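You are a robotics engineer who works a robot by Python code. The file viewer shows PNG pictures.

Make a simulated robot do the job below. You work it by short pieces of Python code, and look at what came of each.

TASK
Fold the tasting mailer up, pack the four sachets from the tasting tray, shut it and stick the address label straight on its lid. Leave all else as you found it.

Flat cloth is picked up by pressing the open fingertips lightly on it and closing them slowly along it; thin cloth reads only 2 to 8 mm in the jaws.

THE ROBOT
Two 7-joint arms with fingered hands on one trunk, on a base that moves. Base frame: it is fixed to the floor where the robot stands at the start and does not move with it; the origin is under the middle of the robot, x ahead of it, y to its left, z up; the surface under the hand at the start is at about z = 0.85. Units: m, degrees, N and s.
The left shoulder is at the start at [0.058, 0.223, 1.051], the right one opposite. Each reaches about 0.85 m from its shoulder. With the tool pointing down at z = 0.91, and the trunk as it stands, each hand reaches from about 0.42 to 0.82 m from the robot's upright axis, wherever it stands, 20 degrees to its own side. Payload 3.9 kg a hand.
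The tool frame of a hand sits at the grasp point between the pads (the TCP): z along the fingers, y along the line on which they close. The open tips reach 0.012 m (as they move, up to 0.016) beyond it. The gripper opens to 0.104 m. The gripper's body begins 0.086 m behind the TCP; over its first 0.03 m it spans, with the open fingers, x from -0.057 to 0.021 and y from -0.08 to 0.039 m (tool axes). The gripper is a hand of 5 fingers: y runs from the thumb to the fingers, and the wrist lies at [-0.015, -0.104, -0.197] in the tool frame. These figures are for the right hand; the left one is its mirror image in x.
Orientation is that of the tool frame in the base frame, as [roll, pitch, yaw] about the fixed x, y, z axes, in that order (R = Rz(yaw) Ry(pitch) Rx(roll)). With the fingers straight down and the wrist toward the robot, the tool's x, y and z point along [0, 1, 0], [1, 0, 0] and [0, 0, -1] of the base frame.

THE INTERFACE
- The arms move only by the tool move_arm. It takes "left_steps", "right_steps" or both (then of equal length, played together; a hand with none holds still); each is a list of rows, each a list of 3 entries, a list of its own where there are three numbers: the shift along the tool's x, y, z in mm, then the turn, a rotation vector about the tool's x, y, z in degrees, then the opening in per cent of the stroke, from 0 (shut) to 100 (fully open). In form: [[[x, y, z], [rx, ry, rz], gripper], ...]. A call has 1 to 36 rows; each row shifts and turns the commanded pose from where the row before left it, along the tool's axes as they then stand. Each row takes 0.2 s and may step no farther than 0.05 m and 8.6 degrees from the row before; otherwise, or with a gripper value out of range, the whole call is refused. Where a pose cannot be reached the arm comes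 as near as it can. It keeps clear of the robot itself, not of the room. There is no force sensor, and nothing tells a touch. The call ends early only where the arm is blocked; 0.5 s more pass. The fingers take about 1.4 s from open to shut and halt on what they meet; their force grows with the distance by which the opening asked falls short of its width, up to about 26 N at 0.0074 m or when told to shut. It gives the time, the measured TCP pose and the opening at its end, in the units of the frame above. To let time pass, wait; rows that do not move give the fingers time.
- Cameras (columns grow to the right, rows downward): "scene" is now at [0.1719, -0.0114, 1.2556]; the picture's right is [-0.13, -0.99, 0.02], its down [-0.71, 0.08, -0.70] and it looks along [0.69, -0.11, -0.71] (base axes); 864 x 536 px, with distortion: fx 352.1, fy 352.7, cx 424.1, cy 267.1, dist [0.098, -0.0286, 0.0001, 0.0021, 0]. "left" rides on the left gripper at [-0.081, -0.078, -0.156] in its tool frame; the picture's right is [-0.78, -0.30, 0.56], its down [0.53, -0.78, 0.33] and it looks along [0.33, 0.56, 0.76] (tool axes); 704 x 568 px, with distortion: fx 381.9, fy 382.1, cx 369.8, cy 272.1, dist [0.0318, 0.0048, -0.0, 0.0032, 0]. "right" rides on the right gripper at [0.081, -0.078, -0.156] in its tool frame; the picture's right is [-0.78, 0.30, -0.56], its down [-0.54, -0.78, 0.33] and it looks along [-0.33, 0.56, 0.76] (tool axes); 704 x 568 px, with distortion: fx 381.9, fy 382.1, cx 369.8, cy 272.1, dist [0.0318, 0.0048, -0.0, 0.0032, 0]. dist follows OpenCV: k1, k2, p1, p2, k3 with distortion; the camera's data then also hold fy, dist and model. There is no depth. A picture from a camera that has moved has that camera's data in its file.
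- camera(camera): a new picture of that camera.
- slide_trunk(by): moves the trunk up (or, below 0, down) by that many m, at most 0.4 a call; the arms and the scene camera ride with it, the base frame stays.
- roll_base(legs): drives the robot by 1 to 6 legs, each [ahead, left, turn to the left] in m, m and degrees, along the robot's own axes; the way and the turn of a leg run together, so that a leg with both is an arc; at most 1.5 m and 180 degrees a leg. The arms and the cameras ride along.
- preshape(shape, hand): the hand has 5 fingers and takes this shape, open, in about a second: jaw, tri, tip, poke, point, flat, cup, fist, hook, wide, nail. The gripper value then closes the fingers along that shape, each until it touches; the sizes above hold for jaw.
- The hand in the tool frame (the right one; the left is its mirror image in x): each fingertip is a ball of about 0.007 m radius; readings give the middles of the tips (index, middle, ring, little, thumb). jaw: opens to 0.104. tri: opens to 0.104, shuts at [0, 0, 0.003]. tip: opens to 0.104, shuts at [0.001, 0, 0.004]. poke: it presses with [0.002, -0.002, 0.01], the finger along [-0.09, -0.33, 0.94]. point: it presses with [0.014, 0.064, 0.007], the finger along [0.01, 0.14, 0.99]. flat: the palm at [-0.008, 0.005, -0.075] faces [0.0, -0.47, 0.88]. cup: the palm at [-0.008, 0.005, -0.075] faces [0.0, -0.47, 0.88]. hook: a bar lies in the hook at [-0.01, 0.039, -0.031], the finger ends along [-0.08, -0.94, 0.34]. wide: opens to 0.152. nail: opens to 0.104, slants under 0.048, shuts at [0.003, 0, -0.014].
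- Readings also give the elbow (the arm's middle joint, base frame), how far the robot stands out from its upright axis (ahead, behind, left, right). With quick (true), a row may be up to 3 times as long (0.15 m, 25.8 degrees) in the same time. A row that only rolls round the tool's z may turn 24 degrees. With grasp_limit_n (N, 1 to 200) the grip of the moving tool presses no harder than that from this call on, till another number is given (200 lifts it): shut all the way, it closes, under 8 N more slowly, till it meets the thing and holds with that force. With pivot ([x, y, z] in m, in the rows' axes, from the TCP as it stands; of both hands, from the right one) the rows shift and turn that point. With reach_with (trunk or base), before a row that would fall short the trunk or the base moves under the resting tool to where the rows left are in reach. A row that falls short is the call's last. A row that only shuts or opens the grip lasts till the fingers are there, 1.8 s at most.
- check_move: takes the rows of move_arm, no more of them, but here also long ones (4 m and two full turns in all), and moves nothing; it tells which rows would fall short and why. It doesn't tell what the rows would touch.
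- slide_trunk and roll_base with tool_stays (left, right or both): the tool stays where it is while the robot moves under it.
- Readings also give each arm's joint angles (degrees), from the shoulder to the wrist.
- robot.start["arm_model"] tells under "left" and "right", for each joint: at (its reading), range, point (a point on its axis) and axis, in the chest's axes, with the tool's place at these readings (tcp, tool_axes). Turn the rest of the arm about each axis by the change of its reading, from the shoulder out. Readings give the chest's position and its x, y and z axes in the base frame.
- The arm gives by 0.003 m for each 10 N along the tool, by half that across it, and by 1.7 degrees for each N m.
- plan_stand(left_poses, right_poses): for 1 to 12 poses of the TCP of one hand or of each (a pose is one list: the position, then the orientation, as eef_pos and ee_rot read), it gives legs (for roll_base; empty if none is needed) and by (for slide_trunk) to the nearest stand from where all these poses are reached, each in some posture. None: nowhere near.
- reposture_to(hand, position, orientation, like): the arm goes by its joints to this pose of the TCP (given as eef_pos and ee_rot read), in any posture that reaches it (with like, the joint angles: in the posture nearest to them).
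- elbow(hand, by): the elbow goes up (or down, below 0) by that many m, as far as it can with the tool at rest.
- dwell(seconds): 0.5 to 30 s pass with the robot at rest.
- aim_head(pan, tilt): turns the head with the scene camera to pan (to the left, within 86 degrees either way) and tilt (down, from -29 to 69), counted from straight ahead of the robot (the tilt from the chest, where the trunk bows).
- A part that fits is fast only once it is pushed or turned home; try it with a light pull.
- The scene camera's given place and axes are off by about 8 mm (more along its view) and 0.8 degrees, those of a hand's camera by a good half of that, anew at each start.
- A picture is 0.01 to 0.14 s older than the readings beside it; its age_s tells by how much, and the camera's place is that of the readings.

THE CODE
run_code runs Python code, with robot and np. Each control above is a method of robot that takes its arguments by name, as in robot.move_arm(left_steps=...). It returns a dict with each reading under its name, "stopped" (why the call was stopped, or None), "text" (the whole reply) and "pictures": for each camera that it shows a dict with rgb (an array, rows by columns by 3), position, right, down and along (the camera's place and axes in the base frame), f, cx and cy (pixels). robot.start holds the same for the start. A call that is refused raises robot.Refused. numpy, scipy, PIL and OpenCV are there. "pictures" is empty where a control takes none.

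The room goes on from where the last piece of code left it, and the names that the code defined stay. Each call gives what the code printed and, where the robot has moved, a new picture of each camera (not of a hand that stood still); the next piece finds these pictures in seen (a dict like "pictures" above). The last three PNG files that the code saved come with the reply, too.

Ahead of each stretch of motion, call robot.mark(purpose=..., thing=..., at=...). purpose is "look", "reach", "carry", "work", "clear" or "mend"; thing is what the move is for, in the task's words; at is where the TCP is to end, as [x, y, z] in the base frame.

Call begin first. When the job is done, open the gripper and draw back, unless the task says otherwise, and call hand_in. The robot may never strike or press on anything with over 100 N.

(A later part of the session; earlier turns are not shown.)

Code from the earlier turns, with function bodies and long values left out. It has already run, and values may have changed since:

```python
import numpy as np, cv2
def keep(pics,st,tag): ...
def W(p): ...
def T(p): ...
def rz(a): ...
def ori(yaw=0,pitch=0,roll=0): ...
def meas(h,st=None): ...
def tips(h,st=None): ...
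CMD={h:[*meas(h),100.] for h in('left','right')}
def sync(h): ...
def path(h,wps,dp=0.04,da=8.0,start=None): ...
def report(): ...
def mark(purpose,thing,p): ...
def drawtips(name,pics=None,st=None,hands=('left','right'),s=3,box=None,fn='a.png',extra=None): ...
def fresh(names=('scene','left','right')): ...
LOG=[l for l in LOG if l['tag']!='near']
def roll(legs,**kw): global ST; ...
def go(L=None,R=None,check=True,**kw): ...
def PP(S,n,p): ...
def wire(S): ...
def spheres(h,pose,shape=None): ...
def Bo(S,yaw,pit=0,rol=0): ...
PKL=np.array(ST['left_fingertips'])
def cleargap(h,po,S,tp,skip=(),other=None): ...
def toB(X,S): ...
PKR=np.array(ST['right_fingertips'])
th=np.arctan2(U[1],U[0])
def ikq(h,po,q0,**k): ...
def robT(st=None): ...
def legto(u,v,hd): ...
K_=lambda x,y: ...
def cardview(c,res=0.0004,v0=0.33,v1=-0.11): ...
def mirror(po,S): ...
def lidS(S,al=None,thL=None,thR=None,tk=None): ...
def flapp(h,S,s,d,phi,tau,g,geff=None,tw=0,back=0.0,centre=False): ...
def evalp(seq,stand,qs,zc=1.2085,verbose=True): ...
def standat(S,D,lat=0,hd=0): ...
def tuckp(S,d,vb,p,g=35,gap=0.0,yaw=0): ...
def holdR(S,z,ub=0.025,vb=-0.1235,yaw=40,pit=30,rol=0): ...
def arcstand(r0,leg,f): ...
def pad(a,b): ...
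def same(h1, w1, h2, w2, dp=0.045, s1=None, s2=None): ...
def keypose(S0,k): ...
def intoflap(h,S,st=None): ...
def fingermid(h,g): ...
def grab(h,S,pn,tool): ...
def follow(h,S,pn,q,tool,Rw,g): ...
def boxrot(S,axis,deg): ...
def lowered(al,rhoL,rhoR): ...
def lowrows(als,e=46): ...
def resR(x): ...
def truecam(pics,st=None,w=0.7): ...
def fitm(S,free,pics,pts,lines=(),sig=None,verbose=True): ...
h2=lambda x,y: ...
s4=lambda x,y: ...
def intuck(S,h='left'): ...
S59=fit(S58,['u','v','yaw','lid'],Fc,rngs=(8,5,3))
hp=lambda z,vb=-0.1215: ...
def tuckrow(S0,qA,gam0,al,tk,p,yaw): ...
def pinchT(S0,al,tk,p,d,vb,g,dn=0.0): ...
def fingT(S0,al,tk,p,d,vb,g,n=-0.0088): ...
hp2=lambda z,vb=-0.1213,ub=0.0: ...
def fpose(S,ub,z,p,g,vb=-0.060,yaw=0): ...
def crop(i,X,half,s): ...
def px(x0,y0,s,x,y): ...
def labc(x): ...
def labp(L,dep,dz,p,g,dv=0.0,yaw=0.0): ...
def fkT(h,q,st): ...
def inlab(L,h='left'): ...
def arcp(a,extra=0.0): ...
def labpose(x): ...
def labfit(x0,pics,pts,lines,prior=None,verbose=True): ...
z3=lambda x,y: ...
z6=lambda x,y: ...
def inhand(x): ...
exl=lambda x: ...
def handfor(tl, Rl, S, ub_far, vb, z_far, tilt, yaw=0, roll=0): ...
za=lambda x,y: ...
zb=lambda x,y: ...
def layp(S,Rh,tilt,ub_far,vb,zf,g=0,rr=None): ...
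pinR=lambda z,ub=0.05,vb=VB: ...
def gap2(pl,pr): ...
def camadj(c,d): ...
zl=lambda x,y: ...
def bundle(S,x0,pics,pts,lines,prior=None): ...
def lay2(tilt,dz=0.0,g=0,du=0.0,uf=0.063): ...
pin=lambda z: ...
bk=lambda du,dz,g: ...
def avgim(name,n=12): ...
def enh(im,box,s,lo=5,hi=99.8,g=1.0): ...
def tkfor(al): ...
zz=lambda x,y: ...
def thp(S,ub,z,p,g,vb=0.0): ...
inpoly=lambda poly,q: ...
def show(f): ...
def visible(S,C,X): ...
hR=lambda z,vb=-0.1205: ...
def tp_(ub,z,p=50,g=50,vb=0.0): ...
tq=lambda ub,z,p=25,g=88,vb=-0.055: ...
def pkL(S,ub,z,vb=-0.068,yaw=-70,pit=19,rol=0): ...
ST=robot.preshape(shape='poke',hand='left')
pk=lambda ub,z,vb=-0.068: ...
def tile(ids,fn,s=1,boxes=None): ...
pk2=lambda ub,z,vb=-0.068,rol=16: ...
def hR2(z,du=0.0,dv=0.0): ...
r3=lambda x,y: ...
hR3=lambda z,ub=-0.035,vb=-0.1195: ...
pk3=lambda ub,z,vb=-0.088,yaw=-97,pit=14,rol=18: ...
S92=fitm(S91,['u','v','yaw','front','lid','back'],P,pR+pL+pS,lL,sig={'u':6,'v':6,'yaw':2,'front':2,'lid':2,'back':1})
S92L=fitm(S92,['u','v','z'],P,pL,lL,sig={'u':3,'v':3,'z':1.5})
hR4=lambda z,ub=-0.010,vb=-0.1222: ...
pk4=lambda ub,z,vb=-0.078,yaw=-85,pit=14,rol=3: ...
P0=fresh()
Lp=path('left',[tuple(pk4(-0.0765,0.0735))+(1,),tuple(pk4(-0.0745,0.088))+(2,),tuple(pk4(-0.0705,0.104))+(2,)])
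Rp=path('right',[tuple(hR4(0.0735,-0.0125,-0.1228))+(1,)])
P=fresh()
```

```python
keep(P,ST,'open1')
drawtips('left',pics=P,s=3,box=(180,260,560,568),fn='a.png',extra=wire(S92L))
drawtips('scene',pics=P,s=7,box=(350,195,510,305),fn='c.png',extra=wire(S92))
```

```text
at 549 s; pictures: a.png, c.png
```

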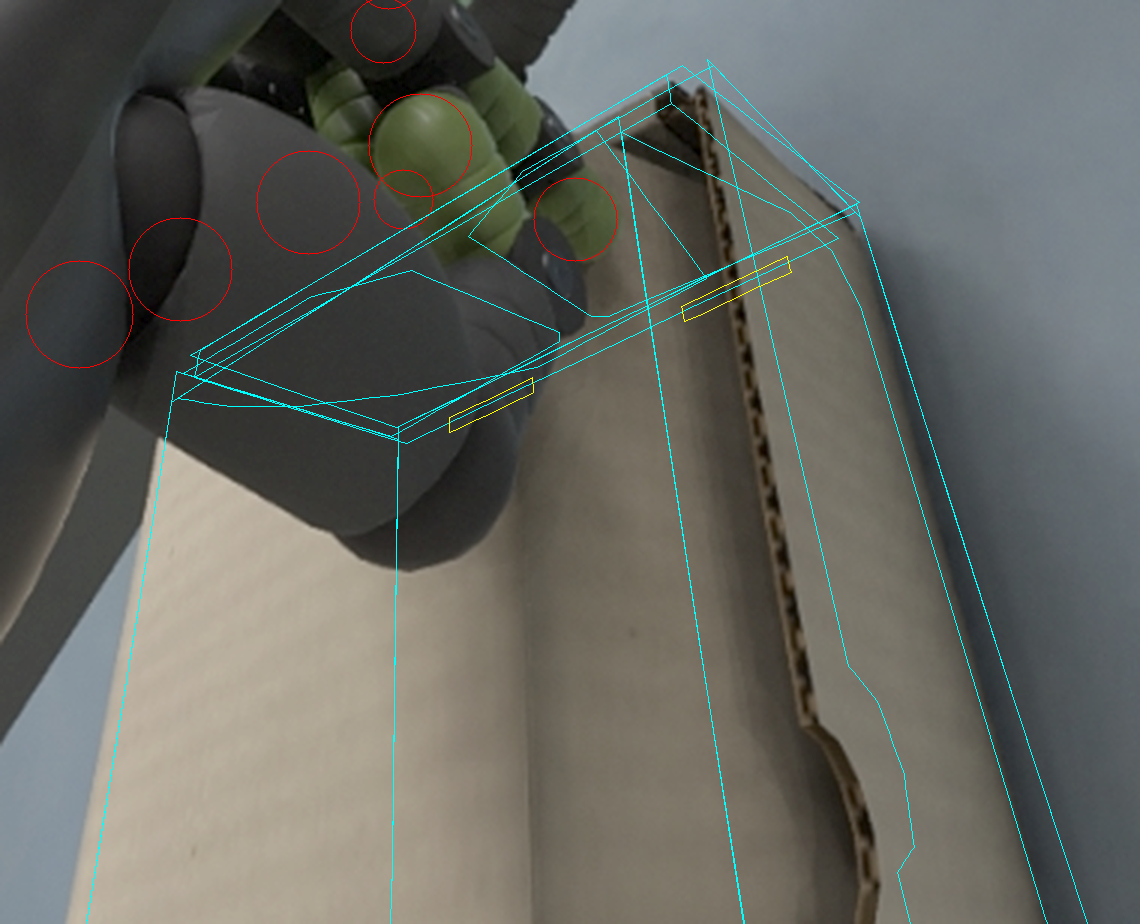

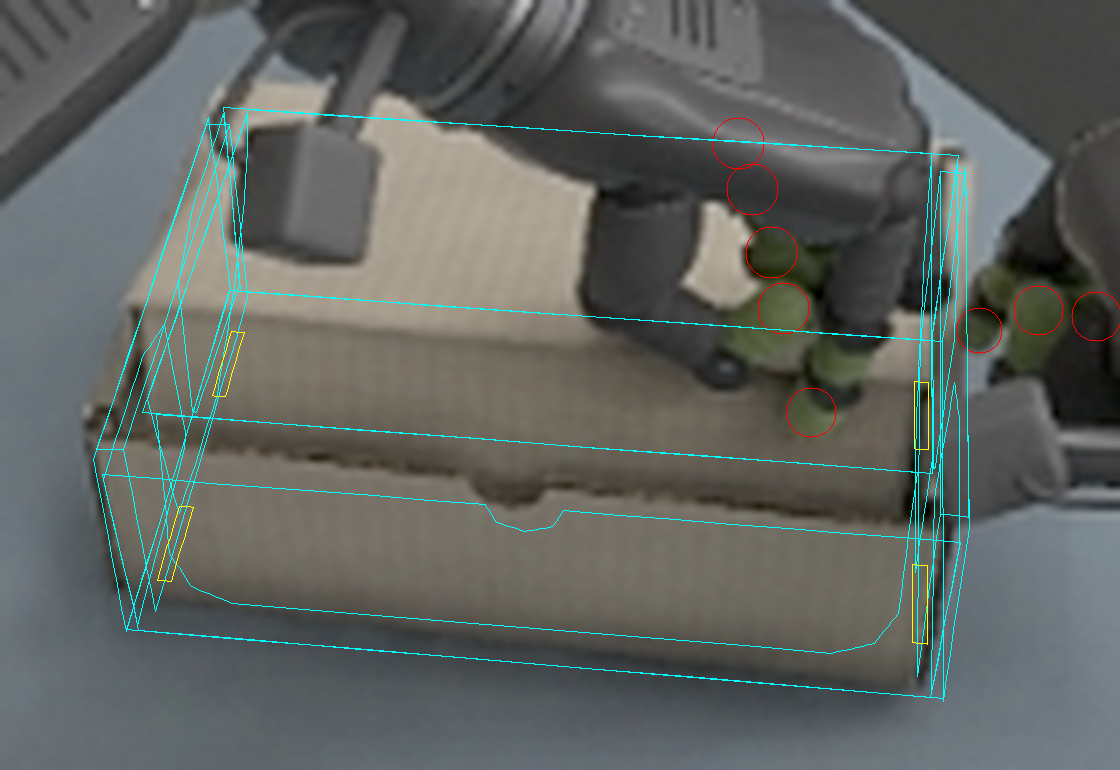

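```python
l3=lambda x,y:(180+x/3,260+y/3); s7=lambda x,y:(350+x/7,195+y/7); r3=lambda x,y:(130+x/3,200+y/3)
pL=[('left','front',[-0.155,-0.12,0],l3(702,90)),('left','front',[-0.155,-0.011,0],l3(808,722)),('left','front',[-0.155,0.011,0],l3(866,915)),('left','outR',[-0.0805,-0.1243,-0.0014],l3(855,228)),('left','stripR',[-0.0765,-0.2066,0],l3(660,113))]
lL=[('left','lid',[0.309,-0.112,0],[0.309,0.112,0],l3(530,900)),('left','lid',[0.309,-0.112,0],[0.309,0.112,0],l3(523,560)),('left','lid',[0.154,-0.112,0],[0.154,0.112,0],l3(70,915)),('left','tuck',[0.309,-0.108,0],[0.36,-0.108,0],l3(690,175))]
pS=[('scene','lid',[0.309,0.112,0],s7(127,305)),('scene','front',[-0.155,0.12,0],s7(97,437)),('scene','front',[-0.08,0.12,0],s7(122,598)),('scene','front',[-0.08,-0.12,0],s7(918,685)),('scene','front',[-0.155,0.011,0],s7(470,478)),('scene','front',[-0.155,-0.011,0],s7(550,486))]
pR=[('right','front',[-0.155,-0.12,0],r3(500,802)),('right','stripR',[-0.0765,-0.2066,0],r3(500,712)),('right','stripR',[-0.0765,-0.1987,0],r3(552,735)),('right','lid',[0.309,-0.112,0],r3(575,442)),('right','tuck',[0.309,-0.108,0],r3(543,432)),('right','outR',[0.0805,-0.1987,0],r3(762,215)),('right','outR',[-0.0805,-0.1243,0],r3(382,1090))]
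lR=[('right','front',[-0.155,-0.12,0],[-0.155,0.12,0],r3(5,580)),('right','tuck',[0.309,-0.108,0],[0.36,-0.108,0],r3(412,740))]
S93=fitm(lidS(S92,76,None,None,92),['u','v','z','yaw','pit','rol','front','lid','back','tuck','outR'],P,pR+pL+pS,lL+lR,sig={'u':8,'v':8,'z':2,'yaw':3,'pit':2,'rol':2,'front':2,'lid':8,'back':2,'tuck':8,'outR':2})
S93L=fitm(S93,['u','v','z'],P,pL,lL,sig={'u':3,'v':3,'z':1.5}); S93R=fitm(S93,['u','v','z'],P,pR,lR,sig={'u':3,'v':3,'z':1.5})
for n,q in [('front',[-0.155,-0.08,0]),('tuck',[0.309,-0.08,0]),('tuck',[0.376,-0.08,0]),('lid',[0.154,0,0])]: print(n,q,np.round(toB(W(PP(S93L,n,q)),S93L)*1000,1))
print('L finger',np.round(toB(W(tips('left')[0]),S93L)*1000,1),'in tuck',intuck(S93L)[0],'R finger',np.round(toB(W(tips('right')[0]),S93R)*1000,1), 'strip',np.round(toB(W(PP(S93R,'stripR',[-0.01,-0.1987,0])),S93R)*1000,1))
for h,S_ in(('left',S93L),('right',S93R)): print(h,'cmd tip',np.round(toB(W(CMD[h][0]+CMD[h][1]@(PKL if h=='left' else PKR)[0]),S_)*1000,1))
```

```text
[0.4, 1.6, -0.3, -0.1, 2.6, 2.4, 2.4, 0.3, 2.3, -1.1, -3.7, -0.8, 1.7, 7.9, -3.1, -0.3, 0.6, 1.2, -4.9, 9.6, -2.0, -1.2, -2.5, 5.6, -0.4, 0.3, -0.9, 0.0, 0.6, -0.3, -1.5, -0.8, -0.2, -0.4, -0.6, -0.4, 2.3, 0.2, -1.0, -0.6, 3.2, 0.7]
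{'u': (0.0837, 1.0), 'v': (-0.5935, 1.5), 'z': (0.0003, 1.1), 'yaw': (-41.2, 0.5), 'pit': (0.2, 0.5), 'rol': (0.1, 0.4), 'front': (84.3, 0.6), 'lid': (82.2, 2.0), 'back': (85.8, 1.4), 'tuck': (85.5, 4.2), 'outR': (90.5, 0.6)}
[-2.4, -1.9, 1.4, -2.2, -4.1, 5.5, -1.5, -2.6, -1.8, 4.0, 3.9, 1.6, -0.1, 1.2]
{'u': (0.0826, 0.7), 'v': (-0.594, 1.0), 'z': (0.0, 1.1)}
[-0.6, -0.9, -1.2, -1.9, 1.4, 0.4, 1.1, -0.2, 1.1, -1.6, -4.7, -0.5, 1.4, 4.6, 1.3, -0.5]
{'u': (0.0853, 0.9), 'v': (-0.5942, 0.7), 'z': (-0.001, 1.2)}
front [-0.155, -0.08, 0] [-86.9 -80.2  75.1]
tuck [0.309, -0.08, 0] [-65.7 -80.2 106.6]
tuck [0.376, -0.08, 0] [-84.9 -80.1  42.4]
lid [0.154, 0, 0] [85.9 -0.2 74.3]
L finger [-76.7 -80.4 104.2] in tuck [5.4, -80.1, -9.8] R finger [ -12.1 -129.6   81.3] strip [  -9.8 -123.8   73.2]
left cmd tip [-74.4 -83.5 104. ]
right cmd tip [ -18.4 -127.4   73.5]
at 549 s; pictures: none, as the robot has not moved
```

```python
Sb=dict(S93); Sb.update(pit=0,rol=0,z=0.0003,u=0.0835,v=-0.5940)
def onT(S,al,tk,d,n,vb,yaw,pit,rol):
    R_=Bo(S,yaw,pit,rol); return [PP(lidS(S,al,None,None,tk),'tuck',[0.309+d,vb,n])-R_@PKL[0],R_,0]
def edgeT(S,al,tk,vb,yaw,pit,rol,ins=0.010):
    # finger side against the tuck's free edge, tip 'ins' beyond it
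    R_=Bo(S,yaw,pit,rol); fd=R_@np.array([0.09,-0.33,0.94]); e=PP(lidS(S,al,None,None,tk),'tuck',[0.376,vb,0])
    ax=rz(S['yaw'])@[0,1,0]; nn=np.cross(fd,ax); nn/=np.linalg.norm(nn)
    return [e-nn*0.0085+fd*ins-R_@PKL[0],R_,0],nn
qL=np.array(ST['left_joint angles'])
for dch in (0,0.07):
  dc=rz(-33.6)@[dch,0,0]; print('base ahead',dch)
  q=qL.copy()
  for al,yaw,rol in [(78,-88,2),(70,-88,2),(62,-88,2),(62,-95,-4)]:
    po=onT(Sb,al,90,0.025,-0.0095,-0.065,yaw,14,rol); q,e,el,wr,mg=ikq('left',po,q,dchest=dc); print(' B',al,np.round(toB(W(po[0]),Sb),3),round(e,1),round(mg),np.round(q))
  q=qL.copy()
  for al,tk,rol in [(62,74,62),(50,68,58),(35,68,50),(20,70,42),(5,72,33),(-10,74,25),(-20,76,20),(-30,78,16)]:
    po,nn=edgeT(Sb,al,tk,-0.03,-80,22,rol); q,e,el,wr,mg=ikq('left',po,q,dchest=dc)
    S_=lidS(Sb,al,*([88,88] if al>35 else [73,73]),tk)
    print(' D',al,np.round(toB(W(po[0]),Sb),3),np.round(rz(Sb['yaw']).T@nn,2),cleargap('left',po,S_,PKL,skip=[('index3','tuck'),('index2','tuck')]),round(e,1),round(mg),np.round(el,2),np.round(wr,2),np.round(q))
```

```text
base ahead 0
 B 78 [-0.078 -0.064  0.087] 0.0 23 [ 73.   0. -56.  30. 101. -74. -79.]
 B 70 [-0.075 -0.064  0.11 ] 0.0 23 [ 75.   0. -56.  31. 102. -75. -77.]
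 B 62 [-0.069 -0.064  0.133] 0.0 22 [ 78.  -1. -56.  28. 102. -77. -77.]
 B 62 [-0.069 -0.064  0.132] 23.2 5 [ 84.  -9. -67.   7. 116. -86. -89.]
 D 62 [-0.095 -0.026  0.09 ] [ 0.48 -0.    0.87] (5, 'index3|front') 0.0 49 [-0.11 -0.05  0.13] [-0.08 -0.35  0.15] [ 40.  26. -58.  95.   6. -17. -16.]
 D 50 [-0.09  -0.026  0.134] [ 0.54 -0.    0.84] (13, 'index1|tuck') 0.0 46 [-0.09 -0.05  0.15] [-0.06 -0.35  0.2 ] [ 45.  27. -57.  98.  24. -24. -26.]
 D 35 [-0.068 -0.026  0.177] [ 0.64 -0.    0.77] (14, 'thumb2|tuck') 0.0 50 [-0.06 -0.07  0.2 ] [-0.03 -0.37  0.27] [ 57.  27. -58.  93.  49. -30. -36.]
 D 20 [-0.035 -0.027  0.21 ] [ 0.73 -0.    0.69] (13, 'thumb2|tuck') 0.0 46 [-0.05 -0.11  0.24] [ 0.02 -0.4   0.32] [ 66.  23. -57.  81.  72. -36. -50.]
 D 5 [ 0.005 -0.027  0.234] [0.82 0.   0.58] (12, 'thumb2|tuck') 0.0 36 [-0.05 -0.17  0.27] [ 0.07 -0.43  0.36] [ 73.  13. -52.  59.  88. -48. -66.]
 D -10 [ 0.05  -0.027  0.247] [ 0.88 -0.    0.47] (10, 'thumb2|tuck') 3.4 5 [-0.1  -0.26  0.37] [ 0.13 -0.47  0.38] [ 90.  -6. -40.   7.  96. -61. -94.]
 D -20 [ 0.08  -0.028  0.248] [ 0.92 -0.    0.4 ] (10, 'thumb2|tuck') 40.7 5 [-0.1  -0.26  0.37] [ 0.13 -0.47  0.38] [ 90.  -6. -40.   7.  96. -61. -92.]
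 D -30 [ 0.109 -0.028  0.244] [ 0.94 -0.    0.34] (9, 'thumb2|tuck') 75.0 5 [-0.1  -0.26  0.37] [ 0.13 -0.47  0.37] [ 90.  -6. -40.   7.  97. -60. -90.]
base ahead 0.07
 B 78 [-0.078 -0.064  0.087] 0.0 37 [ 64.  14. -60.  66.  98. -67. -60.]
 B 70 [-0.075 -0.064  0.11 ] 0.0 37 [ 67.  14. -61.  66. 100. -68. -58.]
 B 62 [-0.069 -0.064  0.133] 0.0 37 [ 69.  14. -61.  65. 101. -69. -57.]
 B 62 [-0.069 -0.064  0.132] 0.0 30 [ 74.   7. -62.  48. 109. -80. -68.]
 D 62 [-0.095 -0.026  0.09 ] [ 0.48 -0.    0.87] (5, 'index3|front') 0.0 34 [-0.08 -0.05  0.11] [-0.08 -0.35  0.15] [ 30.  29. -55. 110.  -2. -24. -13.]
 D 50 [-0.09  -0.026  0.134] [ 0.54 -0.    0.84] (13, 'index1|tuck') 0.0 31 [-0.05 -0.06  0.13] [-0.06 -0.35  0.2 ] [ 37.  30. -54. 113.  13. -31. -20.]
 D 35 [-0.068 -0.026  0.177] [ 0.64 -0.    0.77] (14, 'thumb2|tuck') 0.0 34 [-0.01 -0.08  0.17] [-0.03 -0.37  0.27] [ 49.  30. -55. 110.  35. -37. -24.]
 D 20 [-0.035 -0.027  0.21 ] [ 0.73 -0.    0.69] (13, 'thumb2|tuck') 0.0 44 [ 0.01 -0.11  0.22] [ 0.02 -0.4   0.32] [ 61.  29. -56. 100.  57. -40. -33.]
 D 5 [ 0.005 -0.027  0.234] [0.82 0.   0.58] (12, 'thumb2|tuck') 0.0 46 [ 0.02 -0.15  0.26] [ 0.07 -0.43  0.36] [ 69.  23. -56.  83.  79. -45. -47.]
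 D -10 [ 0.05  -0.027  0.247] [ 0.88 -0.    0.47] (10, 'thumb2|tuck') 0.0 36 [ 0.01 -0.21  0.29] [ 0.13 -0.47  0.38] [ 76.  13. -52.  60.  91. -55. -61.]
 D -20 [ 0.08  -0.028  0.248] [ 0.92 -0.    0.4 ] (10, 'thumb2|tuck') 0.0 27 [-0.01 -0.26  0.32] [ 0.17 -0.5   0.39] [ 82.   4. -49.  36.  97. -62. -74.]
 D -30 [ 0.109 -0.028  0.244] [ 0.94 -0.    0.34] (9, 'thumb2|tuck') 18.8 5 [-0.04 -0.3   0.37] [ 0.18 -0.51  0.38] [ 91.  -6. -44.   7. 101. -66. -88.]
at 549 s; pictures: none, as the robot has not moved
```

```python
import re
ks=sorted([k for k in globals() if re.fullmatch(r'S\d+[a-zA-Z]?',k) and isinstance(globals()[k],dict) and 'lid' in globals()[k]],key=lambda k:int(re.findall(r'\d+',k)[0]))
for k in ks[-34:]:
    s=globals()[k]; print(k,round(s['u'],4),round(s['v'],4),round(s['yaw'],1),'al',round(s['lid']+s['back']-90,1),'back',round(s['back'],1),'dust',round(s['dustL']),round(s['dustR']),'tuck',round(s['tuck']))
for i in range(102,153,3):
    st=LOG[i]['st']; x=st['robot x, y, heading']; print(LOG[i]['tag'],round(st['time_s']),np.round(T([x[0],x[1],0])[:2],3),round(x[2]-np.degrees(th) if abs(th)<1 else x[2]-th,1),round(st['chest position'][2],3),st['left_shape'],round(st['left_gripper_width'],4),st['right_shape'],round(st['right_gripper_width'],4))
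fs=[k for k,v in globals().items() if callable(v) and getattr(v,'__module__',None) in ('__main__',None) and hasattr(v,'__code__')]
print(fs)
```

```text
S59 0.0211 -0.574 -31.2 al 44.9 back 90 dust 89 90 tuck 0
S60 0.021 -0.5737 -31.3 al 44.8 back 90 dust 89 90 tuck 0
S61 0.0225 -0.574 -31.1 al 68.6 back 90 dust 89 90 tuck 0
S62 0.0225 -0.574 -31.1 al 45 back 90 dust 89 90 tuck 0
S63 0.0225 -0.574 -31.1 al 44 back 90 dust 89 90 tuck 16
S64 0.0225 -0.574 -31.1 al 46 back 90 dust 89 90 tuck 36
S65 0.0242 -0.575 -31.1 al 68.6 back 90 dust 89 90 tuck 0
S66 0.0242 -0.575 -31.1 al 44 back 90 dust 89 90 tuck 66
S67 0.0302 -0.5789 -32.9 al 47.1 back 90 dust 89 90 tuck 57
S68 0.0302 -0.5789 -32.9 al 47.1 back 90 dust 89 90 tuck 57
S69 0.0302 -0.5789 -32.9 al 53 back 90 dust 89 90 tuck 78
S70 0.0316 -0.5813 -34.1 al 63.0 back 88.9 dust 89 90 tuck 42
S71 0.0316 -0.5813 -34.1 al 63.6 back 89.5 dust 89 90 tuck 42
S72 0.0316 -0.5813 -34.1 al 51.0 back 89.5 dust 89 90 tuck 20
S73 0.0357 -0.5795 -31.6 al 48.9 back 88.7 dust 89 90 tuck 34
S74 0.0357 -0.5795 -31.6 al 49.0 back 89.5 dust 89 90 tuck 34
S75 0.0373 -0.577 -31.6 al 49.0 back 89.5 dust 89 90 tuck 34
S76 0.0373 -0.577 -31.6 al 60.0 back 89.5 dust 89 90 tuck 101
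S77 0.0432 -0.5783 -32.1 al 60.0 back 87.5 dust 89 90 tuck 95
S78 0.0432 -0.5783 -32.1 al 70.0 back 87.5 dust 89 90 tuck 93
S79 0.0432 -0.5783 -32.1 al 90.0 back 87.5 dust 89 90 tuck 86
S80 0.0432 -0.5783 -32.1 al 91.0 back 87.5 dust 89 90 tuck 85
S81 0.0437 -0.5788 -31.9 al 91.5 back 86.5 dust 89 90 tuck 85
S82 0.0437 -0.5788 -31.9 al 91.5 back 86.5 dust 88 88 tuck 83
S83 0.0439 -0.5768 -32.2 al 91.5 back 86.5 dust 88 88 tuck 83
S90 0.0587 -0.5841 -36.1 al 88.0 back 85.7 dust 88 88 tuck 83
S90L 0.0583 -0.5826 -36.1 al 88.0 back 85.7 dust 88 88 tuck 83
S91 0.0722 -0.5901 -39.9 al 87.2 back 85.6 dust 88 88 tuck 83
S91L 0.0708 -0.5887 -39.9 al 87.2 back 85.6 dust 88 88 tuck 83
S92 0.076 -0.5918 -40.0 al 87.1 back 85.4 dust 88 88 tuck 83
S92L 0.0758 -0.5933 -40.0 al 87.1 back 85.4 dust 88 88 tuck 83
S93 0.0837 -0.5935 -41.2 al 78.1 back 85.8 dust 88 88 tuck 85
S93L 0.0826 -0.594 -41.2 al 78.1 back 85.8 dust 88 88 tuck 85
S93R 0.0853 -0.5942 -41.2 al 78.1 back 85.8 dust 88 88 tuck 85
four_in 412 [-0.392 -0.35 ] -64.3 1.208 jaw 0.077 poke 0.0
square 418 [-0.475 -0.221] -34.2 1.208 jaw 0.0636 jaw 0.0976
preflap 422 [-0.475 -0.221] -34.2 1.207 jaw 0.0477 jaw 0.0473
flapspinched 425 [-0.475 -0.221] -34.2 1.206 jaw 0.0002 jaw 0.0001
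flaps62 428 [-0.475 -0.221] -34.2 1.209 jaw 0.0002 jaw 0.0001
flaps98 430 [-0.475 -0.221] -34.2 1.21 jaw 0.021 jaw 0.0001
flaps100 431 [-0.475 -0.221] -34.2 1.208 jaw 0.0182 jaw 0.0001
lid32 433 [-0.475 -0.221] -34.2 1.208 jaw 0.0183 jaw 0.0002
lid44 434 [-0.475 -0.221] -34.2 1.208 jaw 0.0201 jaw 0.0001
leftout 437 [-0.475 -0.221] -34.2 1.209 jaw 0.0287 jaw 0.0001
overtuck 440 [-0.475 -0.221] -34.2 1.208 jaw 0.0307 jaw 0.0001
tuckheld 448 [-0.475 -0.221] -34.2 1.21 jaw 0.0302 poke 0.0001
wallheld 450 [-0.475 -0.221] -34.2 1.208 jaw 0.0302 poke 0.0001
tuck45 452 [-0.475 -0.221] -34.2 1.207 jaw 0.0291 poke 0.0001
tuckpinch 456 [-0.475 -0.221] -34.2 1.207 jaw 0.0003 poke 0.0001
tucklead 457 [-0.475 -0.221] -34.2 1.209 jaw 0.0002 poke 0.0001
shut 486 [-0.475 -0.221] -34.2 1.206 jaw 0.0536 poke 0.0001
['crop', 'KD', 'Rc', 'proj', 'ray', 'onz', 'tri', 'ortho', 'grid', 'toT', 'fk_chest', 'fk', 'orthoT', 'keep', 'cc', 'edges', 'b2w', 'findedges', 'runBA', 'W', 'T', 'rz', 'rx', 'ry', 'ori', 'meas', 'tips', 'sync', 'interp', 'nrows', 'path', 'torows', 'report', 'go', 'chk', 'mark', 'drawtips', 'fresh', 'addtip', 'fitpose', 'at', 'Byaw', 'roll', 'ik', 'post', 'm', '_go', 'repost', 'arcF', 'addp', 'f', 'frames', 'PP', 'wire', 'inpoly', 'xf', 'visible', 'matches', 'fit', 'setpose', 'arcFi', 'scan', 'sideview', 'seg', 'handmodel', 'shapetips', 'pdist', 'spheres', 'clear', 'shake', 'plan_ok', 'pin', 'carry_pose', 'tilted', 'hung', 'jtip', 'flat', 'backpose', 'tr', 'tp_', 'mind', 'bp2', 'lidpinch', 'about_finger', 'rel', 'lp', 'bpx', 'Bp', 'Bo', 'pokeat', 'ear_plan', 'holdpose', 'touch', 'spx', 'cleargap', 'earp', 'earB', 'earF', 'dpoke', 'sidestate', 'sidepose', 'tipsB', 'thumbgap', 'sideplan', 'toB', 'zz', 'holdL', 'zoom', 'px', 'topress', 'lc', 'poselist', 'ps_', 'g6', 'torob', 'pressp',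 'ikp', 'ikq', 'robT', 'legto', 'moveS', 'dz1', 'und', 'chestrel', 'fakest', 'fkT', 'relpose', 'C_', 'carrypath', 'release_and_back', 'D_', 'E_', 'G_', 'H_', 'byfinger', 'bymid', 'slowlift', 'posest', 'camat', 'J_', 'bf', 'reachmargin', 'zb', 'K_', 'cradle', 'liftrows', 'tobox', 'cardview', 'mirror', 'lidS', 'flapp', 'evalp', 'standat', 'tuckp', 'holdR', 'arcstand', 'pad', 'same', 'keypose', 'intoflap', 'fingermid', 'grab', 'follow', 'boxrot', 'lowered', 'lowrows', 'resR', 'truecam', 'fitm', 'h2', 's4', 'intuck', 'hp', 'tuckrow', 'pinchT', 'fingT', 'hp2', 'fpose', 'labc', 'labp', 'inlab', 'arcp', 'labpose', 'labfit', 'z3', 'z6', 'inhand', 'exl', 'handfor', 'za', 'layp', 'pinR', 'gap2', 'camadj', 'bundle', 'zl', 'lay2', 'bk', 'avgim', 'enh', 'tkfor', 'thp', '_inp', 'show', 'hR', 'tq', 'pkL', 'pk', 'tile', 'pk2', 'hR2', 'r3', 'hR3', 'pk3', 'hR4', 'pk4', 'l3', 's7', 'onT', 'edgeT']
at 549 s; pictures: none, as the robot has not moved
```

```python
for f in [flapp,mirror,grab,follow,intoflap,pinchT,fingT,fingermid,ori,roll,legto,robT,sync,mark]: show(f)
for k in ks[-50:-34]:
    s=globals()[k]; print(k,round(s['u'],4),round(s['v'],4),round(s['yaw'],1),'al',round(s['lid']+s['back']-90,1),'back',round(s['back'],1),'dust',round(s['dustL']),round(s['dustR']),'tuck',round(s['tuck']))
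for i in range(108,132,3):
    st=LOG[i]['st']
    for h in('left','right'):
        p,R=meas(h,st)[:2]; Rb=rz(S59['yaw']).T@R
        print(LOG[i]['tag'],h,np.round(toB(W(p),S59)*1000),'x',np.round(Rb[:,0],2),'y',np.round(Rb[:,1],2),'z',np.round(Rb[:,2],2),np.round(st[h+'_joint angles']))
tile([108,111,114,117,123,126],'a.png',boxes=[(250,90,620,360)]*6)
```

```text
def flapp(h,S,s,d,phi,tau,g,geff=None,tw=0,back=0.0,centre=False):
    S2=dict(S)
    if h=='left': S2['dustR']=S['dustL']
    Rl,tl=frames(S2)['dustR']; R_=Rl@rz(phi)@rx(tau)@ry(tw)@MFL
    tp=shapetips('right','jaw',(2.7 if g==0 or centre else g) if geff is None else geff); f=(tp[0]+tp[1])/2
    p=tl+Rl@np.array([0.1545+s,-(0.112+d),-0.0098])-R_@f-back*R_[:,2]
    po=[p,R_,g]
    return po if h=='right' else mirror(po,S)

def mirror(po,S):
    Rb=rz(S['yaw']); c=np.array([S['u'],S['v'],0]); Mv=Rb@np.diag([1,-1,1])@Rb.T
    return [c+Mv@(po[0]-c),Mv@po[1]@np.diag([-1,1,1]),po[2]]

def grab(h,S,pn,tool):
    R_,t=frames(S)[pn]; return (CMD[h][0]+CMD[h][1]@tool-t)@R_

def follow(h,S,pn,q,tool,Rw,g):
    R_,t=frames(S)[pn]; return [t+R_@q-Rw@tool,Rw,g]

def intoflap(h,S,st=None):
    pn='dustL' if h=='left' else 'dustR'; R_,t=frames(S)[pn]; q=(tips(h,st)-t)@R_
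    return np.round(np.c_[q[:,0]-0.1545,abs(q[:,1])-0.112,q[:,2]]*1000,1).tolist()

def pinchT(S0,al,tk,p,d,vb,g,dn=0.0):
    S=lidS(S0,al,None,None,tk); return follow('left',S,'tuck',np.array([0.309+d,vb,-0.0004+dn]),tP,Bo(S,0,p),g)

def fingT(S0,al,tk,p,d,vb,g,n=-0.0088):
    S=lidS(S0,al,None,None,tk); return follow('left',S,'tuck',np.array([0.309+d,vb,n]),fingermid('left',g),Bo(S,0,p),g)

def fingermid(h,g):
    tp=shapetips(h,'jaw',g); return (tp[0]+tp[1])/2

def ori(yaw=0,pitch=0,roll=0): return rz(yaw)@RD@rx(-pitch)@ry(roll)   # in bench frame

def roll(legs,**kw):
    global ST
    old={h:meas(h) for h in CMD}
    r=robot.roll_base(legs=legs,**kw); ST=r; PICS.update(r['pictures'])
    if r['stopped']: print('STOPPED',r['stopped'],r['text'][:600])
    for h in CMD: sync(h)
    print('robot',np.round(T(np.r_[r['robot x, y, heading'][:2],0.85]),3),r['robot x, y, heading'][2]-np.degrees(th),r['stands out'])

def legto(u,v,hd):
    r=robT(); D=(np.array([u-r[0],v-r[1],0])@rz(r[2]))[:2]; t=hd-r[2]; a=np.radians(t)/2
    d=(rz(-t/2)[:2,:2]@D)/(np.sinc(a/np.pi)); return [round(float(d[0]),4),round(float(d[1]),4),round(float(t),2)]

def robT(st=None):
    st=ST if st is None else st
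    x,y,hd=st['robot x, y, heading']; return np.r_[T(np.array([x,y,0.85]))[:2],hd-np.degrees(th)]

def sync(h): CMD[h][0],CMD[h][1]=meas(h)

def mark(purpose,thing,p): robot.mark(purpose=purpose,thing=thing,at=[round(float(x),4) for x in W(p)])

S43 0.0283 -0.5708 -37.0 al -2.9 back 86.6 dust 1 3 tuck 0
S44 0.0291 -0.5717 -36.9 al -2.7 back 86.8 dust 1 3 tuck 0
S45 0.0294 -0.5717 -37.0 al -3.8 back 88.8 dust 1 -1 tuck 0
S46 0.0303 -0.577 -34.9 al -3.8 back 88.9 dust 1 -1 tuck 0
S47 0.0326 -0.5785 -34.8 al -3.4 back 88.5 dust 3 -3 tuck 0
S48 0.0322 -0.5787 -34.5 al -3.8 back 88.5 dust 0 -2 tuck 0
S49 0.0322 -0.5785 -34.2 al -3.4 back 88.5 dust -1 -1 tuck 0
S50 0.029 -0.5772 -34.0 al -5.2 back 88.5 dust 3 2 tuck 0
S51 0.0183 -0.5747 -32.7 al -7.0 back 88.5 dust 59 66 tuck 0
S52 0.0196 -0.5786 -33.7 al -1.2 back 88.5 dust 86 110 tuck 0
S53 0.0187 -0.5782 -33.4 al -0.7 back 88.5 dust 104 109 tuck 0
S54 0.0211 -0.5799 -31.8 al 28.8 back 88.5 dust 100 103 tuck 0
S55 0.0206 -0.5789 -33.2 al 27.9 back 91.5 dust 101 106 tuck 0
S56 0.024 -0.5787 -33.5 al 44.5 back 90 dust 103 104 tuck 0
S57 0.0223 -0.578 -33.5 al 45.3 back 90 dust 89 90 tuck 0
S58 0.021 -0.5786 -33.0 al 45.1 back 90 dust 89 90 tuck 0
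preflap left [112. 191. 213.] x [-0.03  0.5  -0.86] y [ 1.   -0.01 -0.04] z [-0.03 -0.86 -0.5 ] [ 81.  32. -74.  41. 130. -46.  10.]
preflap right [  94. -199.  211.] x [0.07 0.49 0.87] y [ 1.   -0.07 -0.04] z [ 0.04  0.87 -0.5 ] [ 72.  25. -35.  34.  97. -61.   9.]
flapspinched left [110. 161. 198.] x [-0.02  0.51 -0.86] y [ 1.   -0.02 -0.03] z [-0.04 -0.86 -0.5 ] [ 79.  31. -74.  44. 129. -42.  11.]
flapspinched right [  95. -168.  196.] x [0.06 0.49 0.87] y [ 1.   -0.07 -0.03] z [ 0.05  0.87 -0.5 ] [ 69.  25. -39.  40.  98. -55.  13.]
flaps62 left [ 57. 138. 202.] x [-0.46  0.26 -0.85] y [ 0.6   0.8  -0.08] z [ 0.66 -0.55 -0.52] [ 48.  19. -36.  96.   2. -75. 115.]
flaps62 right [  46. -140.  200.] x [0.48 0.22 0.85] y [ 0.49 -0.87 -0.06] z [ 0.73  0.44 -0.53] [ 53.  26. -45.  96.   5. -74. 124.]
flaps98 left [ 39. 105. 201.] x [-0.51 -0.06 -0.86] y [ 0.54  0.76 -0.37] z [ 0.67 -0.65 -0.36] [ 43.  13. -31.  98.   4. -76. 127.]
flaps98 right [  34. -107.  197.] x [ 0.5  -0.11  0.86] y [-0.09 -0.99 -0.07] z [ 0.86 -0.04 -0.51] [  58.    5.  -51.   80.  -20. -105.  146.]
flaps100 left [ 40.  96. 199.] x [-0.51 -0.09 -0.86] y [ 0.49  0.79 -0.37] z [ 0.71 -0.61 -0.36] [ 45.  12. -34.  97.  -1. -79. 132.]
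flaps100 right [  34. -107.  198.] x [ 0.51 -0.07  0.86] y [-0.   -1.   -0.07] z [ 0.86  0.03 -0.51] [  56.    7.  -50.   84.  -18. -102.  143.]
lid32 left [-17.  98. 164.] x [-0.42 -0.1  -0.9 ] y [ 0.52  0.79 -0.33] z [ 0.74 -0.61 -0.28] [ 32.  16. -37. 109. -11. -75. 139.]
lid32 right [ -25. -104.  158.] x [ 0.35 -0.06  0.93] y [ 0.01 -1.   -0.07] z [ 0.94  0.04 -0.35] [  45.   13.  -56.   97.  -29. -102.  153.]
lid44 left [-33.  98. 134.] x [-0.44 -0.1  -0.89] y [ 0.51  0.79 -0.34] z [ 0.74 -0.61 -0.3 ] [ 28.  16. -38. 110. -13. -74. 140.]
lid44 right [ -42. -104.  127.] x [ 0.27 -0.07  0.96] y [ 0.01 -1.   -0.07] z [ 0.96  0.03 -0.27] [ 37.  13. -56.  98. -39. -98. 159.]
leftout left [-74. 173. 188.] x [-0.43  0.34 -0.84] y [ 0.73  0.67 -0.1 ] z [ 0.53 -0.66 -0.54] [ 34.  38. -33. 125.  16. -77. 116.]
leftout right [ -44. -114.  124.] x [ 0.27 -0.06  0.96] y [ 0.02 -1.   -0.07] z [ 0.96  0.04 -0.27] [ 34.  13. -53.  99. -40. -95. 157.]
at 549 s; pictures: a.png
```

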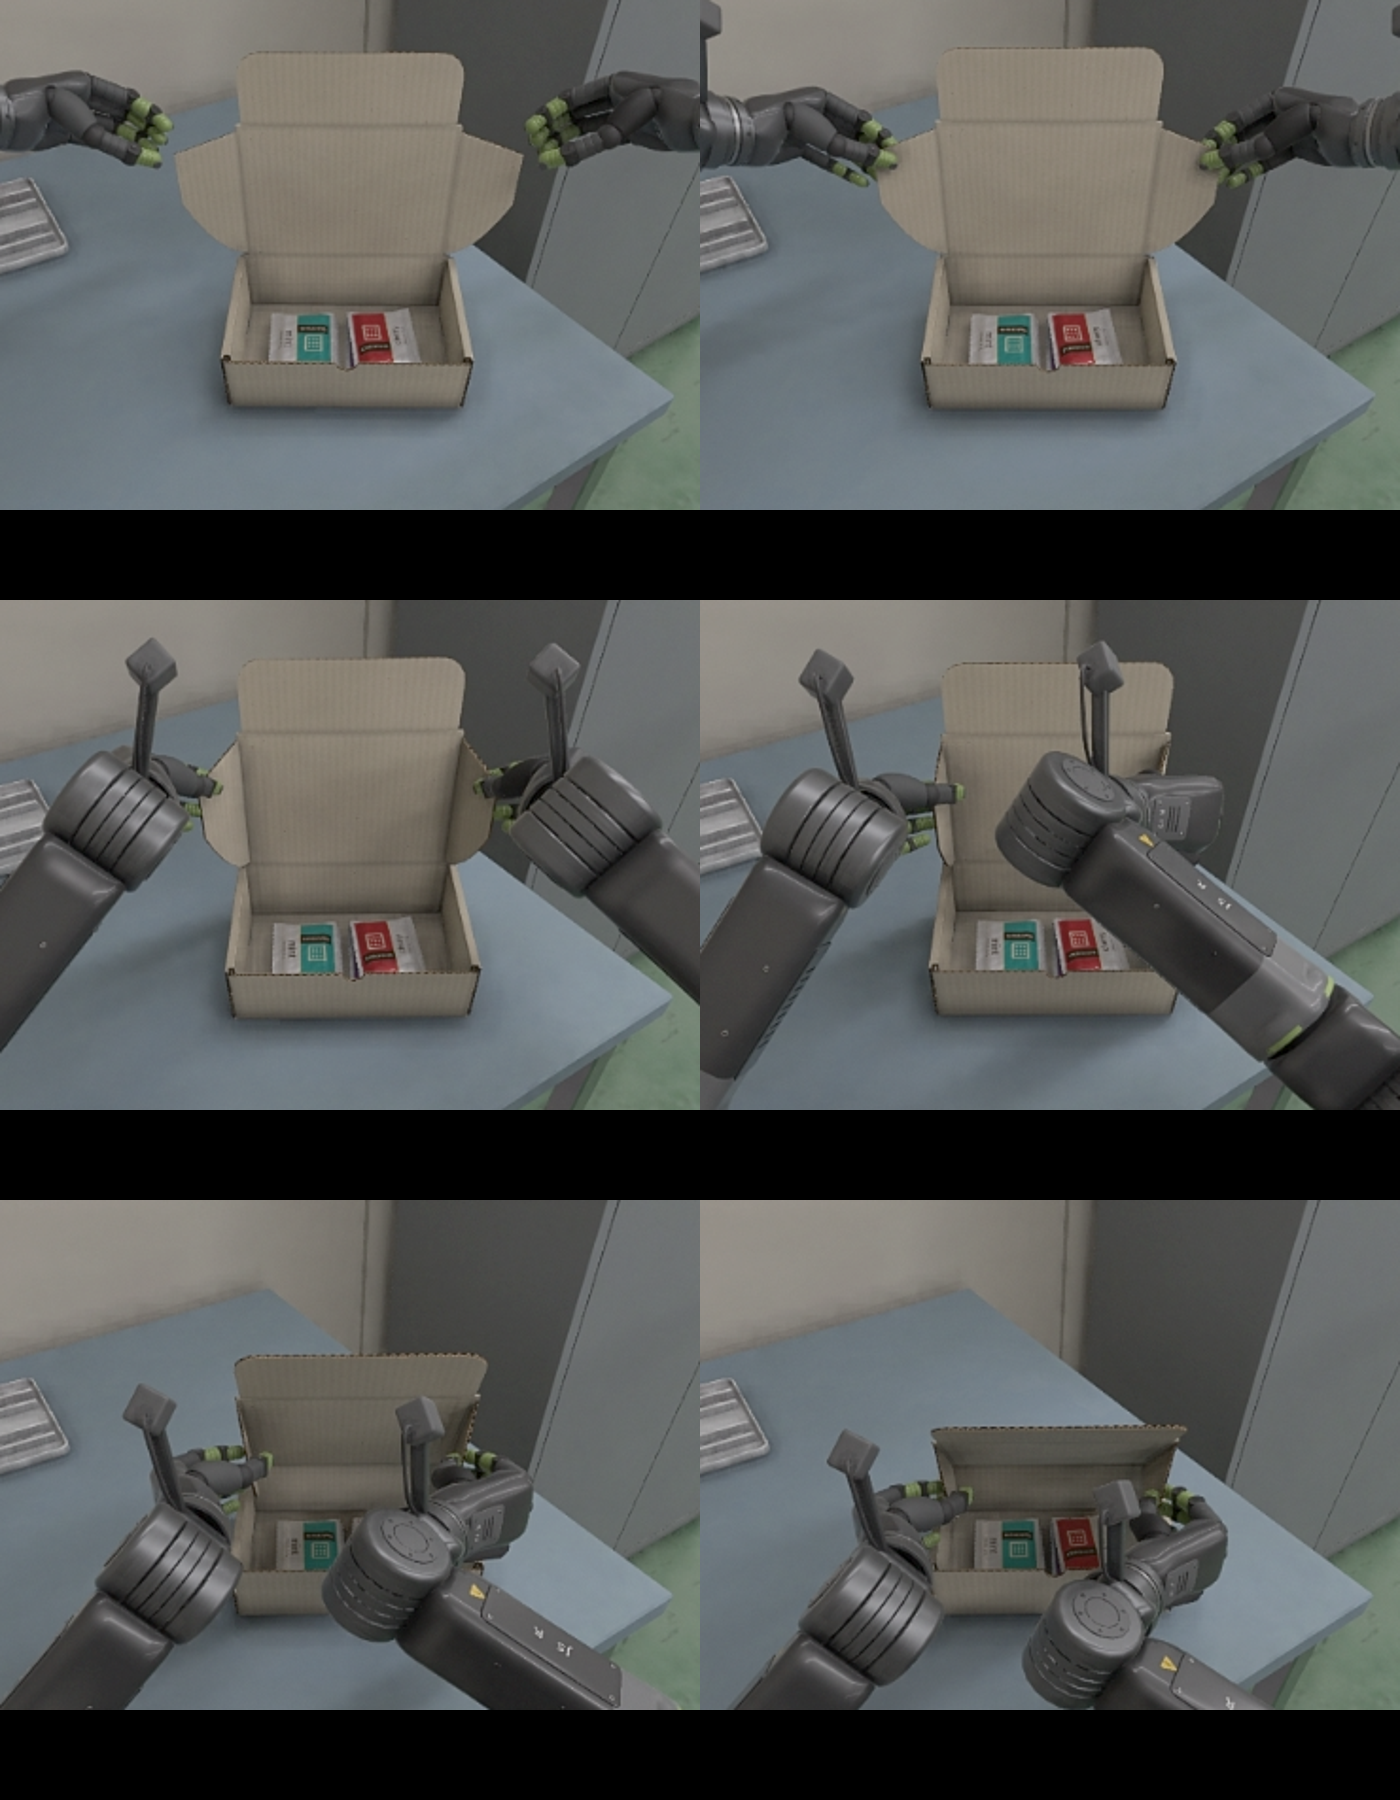

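```python
Lp=path('left',[tuple(pkL(Sb,-0.082,0.104,-0.082,-84,14,3))+(1,),tuple(pkL(Sb,-0.094,0.099,-0.060,-88,14,2))+(2,)])
Rp=path('right',[tuple(holdR(Sb,0.0735,-0.0184,-0.1274,2.2,30,20))+(1,),tuple(holdR(Sb,0.094,-0.020,-0.132,2,30,20))+(1,),tuple(holdR(Sb,0.098,-0.040,-0.131,4,30,22))+(1,)])
Rp[0]=list(CMD['right'])
for a,b in zip(Lp,Rp): print(cleargap('left',a,Sb,PKL,other=spheres('right',b,PKR)),cleargap('right',b,Sb,PKR,skip=[('index3',k) for k in('stripR','outR','inR','earFR','earBR')],other=spheres('left',a,PKL)))
mark('mend','mailer lid (open it to take the address label out)',Lp[-1][0])
go(L=Lp,R=Rp,quiet=True)
leg=legto(-0.400,-0.215,-41); print(leg)
roll([leg],tool_stays='both'); report()
CMD['left'][2]=0; CMD['right'][2]=0
P=fresh()
drawtips('left',pics=P,s=2,fn='a.png',extra=wire(Sb))
drawtips('right',pics=P,s=2,fn='b.png',extra=wire(Sb))
drawtips('scene',pics=P,s=5,box=(340,190,580,370),fn='c.png',extra=wire(Sb))
```

```text
(5, 'index3|tuck') (4, 'index3|dustR')
(10, 'index3|tuck') (10, 'index3|dustR')
(15, 'index3|tuck') (9, 'index3|dustR')
[0.0573, 0.0526, -7.42]
robot [-0.398 -0.214  0.   ] -41.076247879809415 [0.601, 0.352, 0.404, 0.392]
left poke p [-0.0262 -0.5781  0.1028] err mm [0. 0. 0.] rot [0. 0. 0.] w 0.0 elbow [ 0.04 -0.17  0.24] q [66.6, 21.2, -64.9, 74.5, 98.8, -59.8, -49.9]
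   tips tool [[-2.3, 1.1, 3.0], [9.3, -4.6, -46.6], [26.0, -7.4, -54.4], [36.9, -9.5, -61.7], [-6.3, -3.1, -40.8]]
   tips bench [[-29.1, -578.1, 100.1], [-10.4, -570.7, 147.2], [5.3, -577.4, 154.7], [15.9, -581.2, 161.7], [-24.2, -563.3, 141.4]]
right poke p [-0.0369 -0.6675  0.0996] err mm [0. 0. 0.] rot [0. 0. 0.] w 0.0001 elbow [-0.5  -0.56  0.07] q [22.6, 18.9, -20.5, 105.9, 21.1, -47.9, 26.3]
   tips tool [[3.5, -1.7, 2.3], [-8.6, -3.6, -46.6], [-25.1, -7.0, -54.8], [-36.8, -9.7, -62.5], [5.8, -2.7, -40.8]]
   tips bench [[-35.2, -663.6, 98.0], [-70.7, -673.7, 132.3], [-84.7, -686.2, 131.9], [-96.0, -694.9, 132.9], [-60.8, -661.8, 132.8]]
at 554 s; pictures: scene, right, left, a.png, b.png, c.png
```

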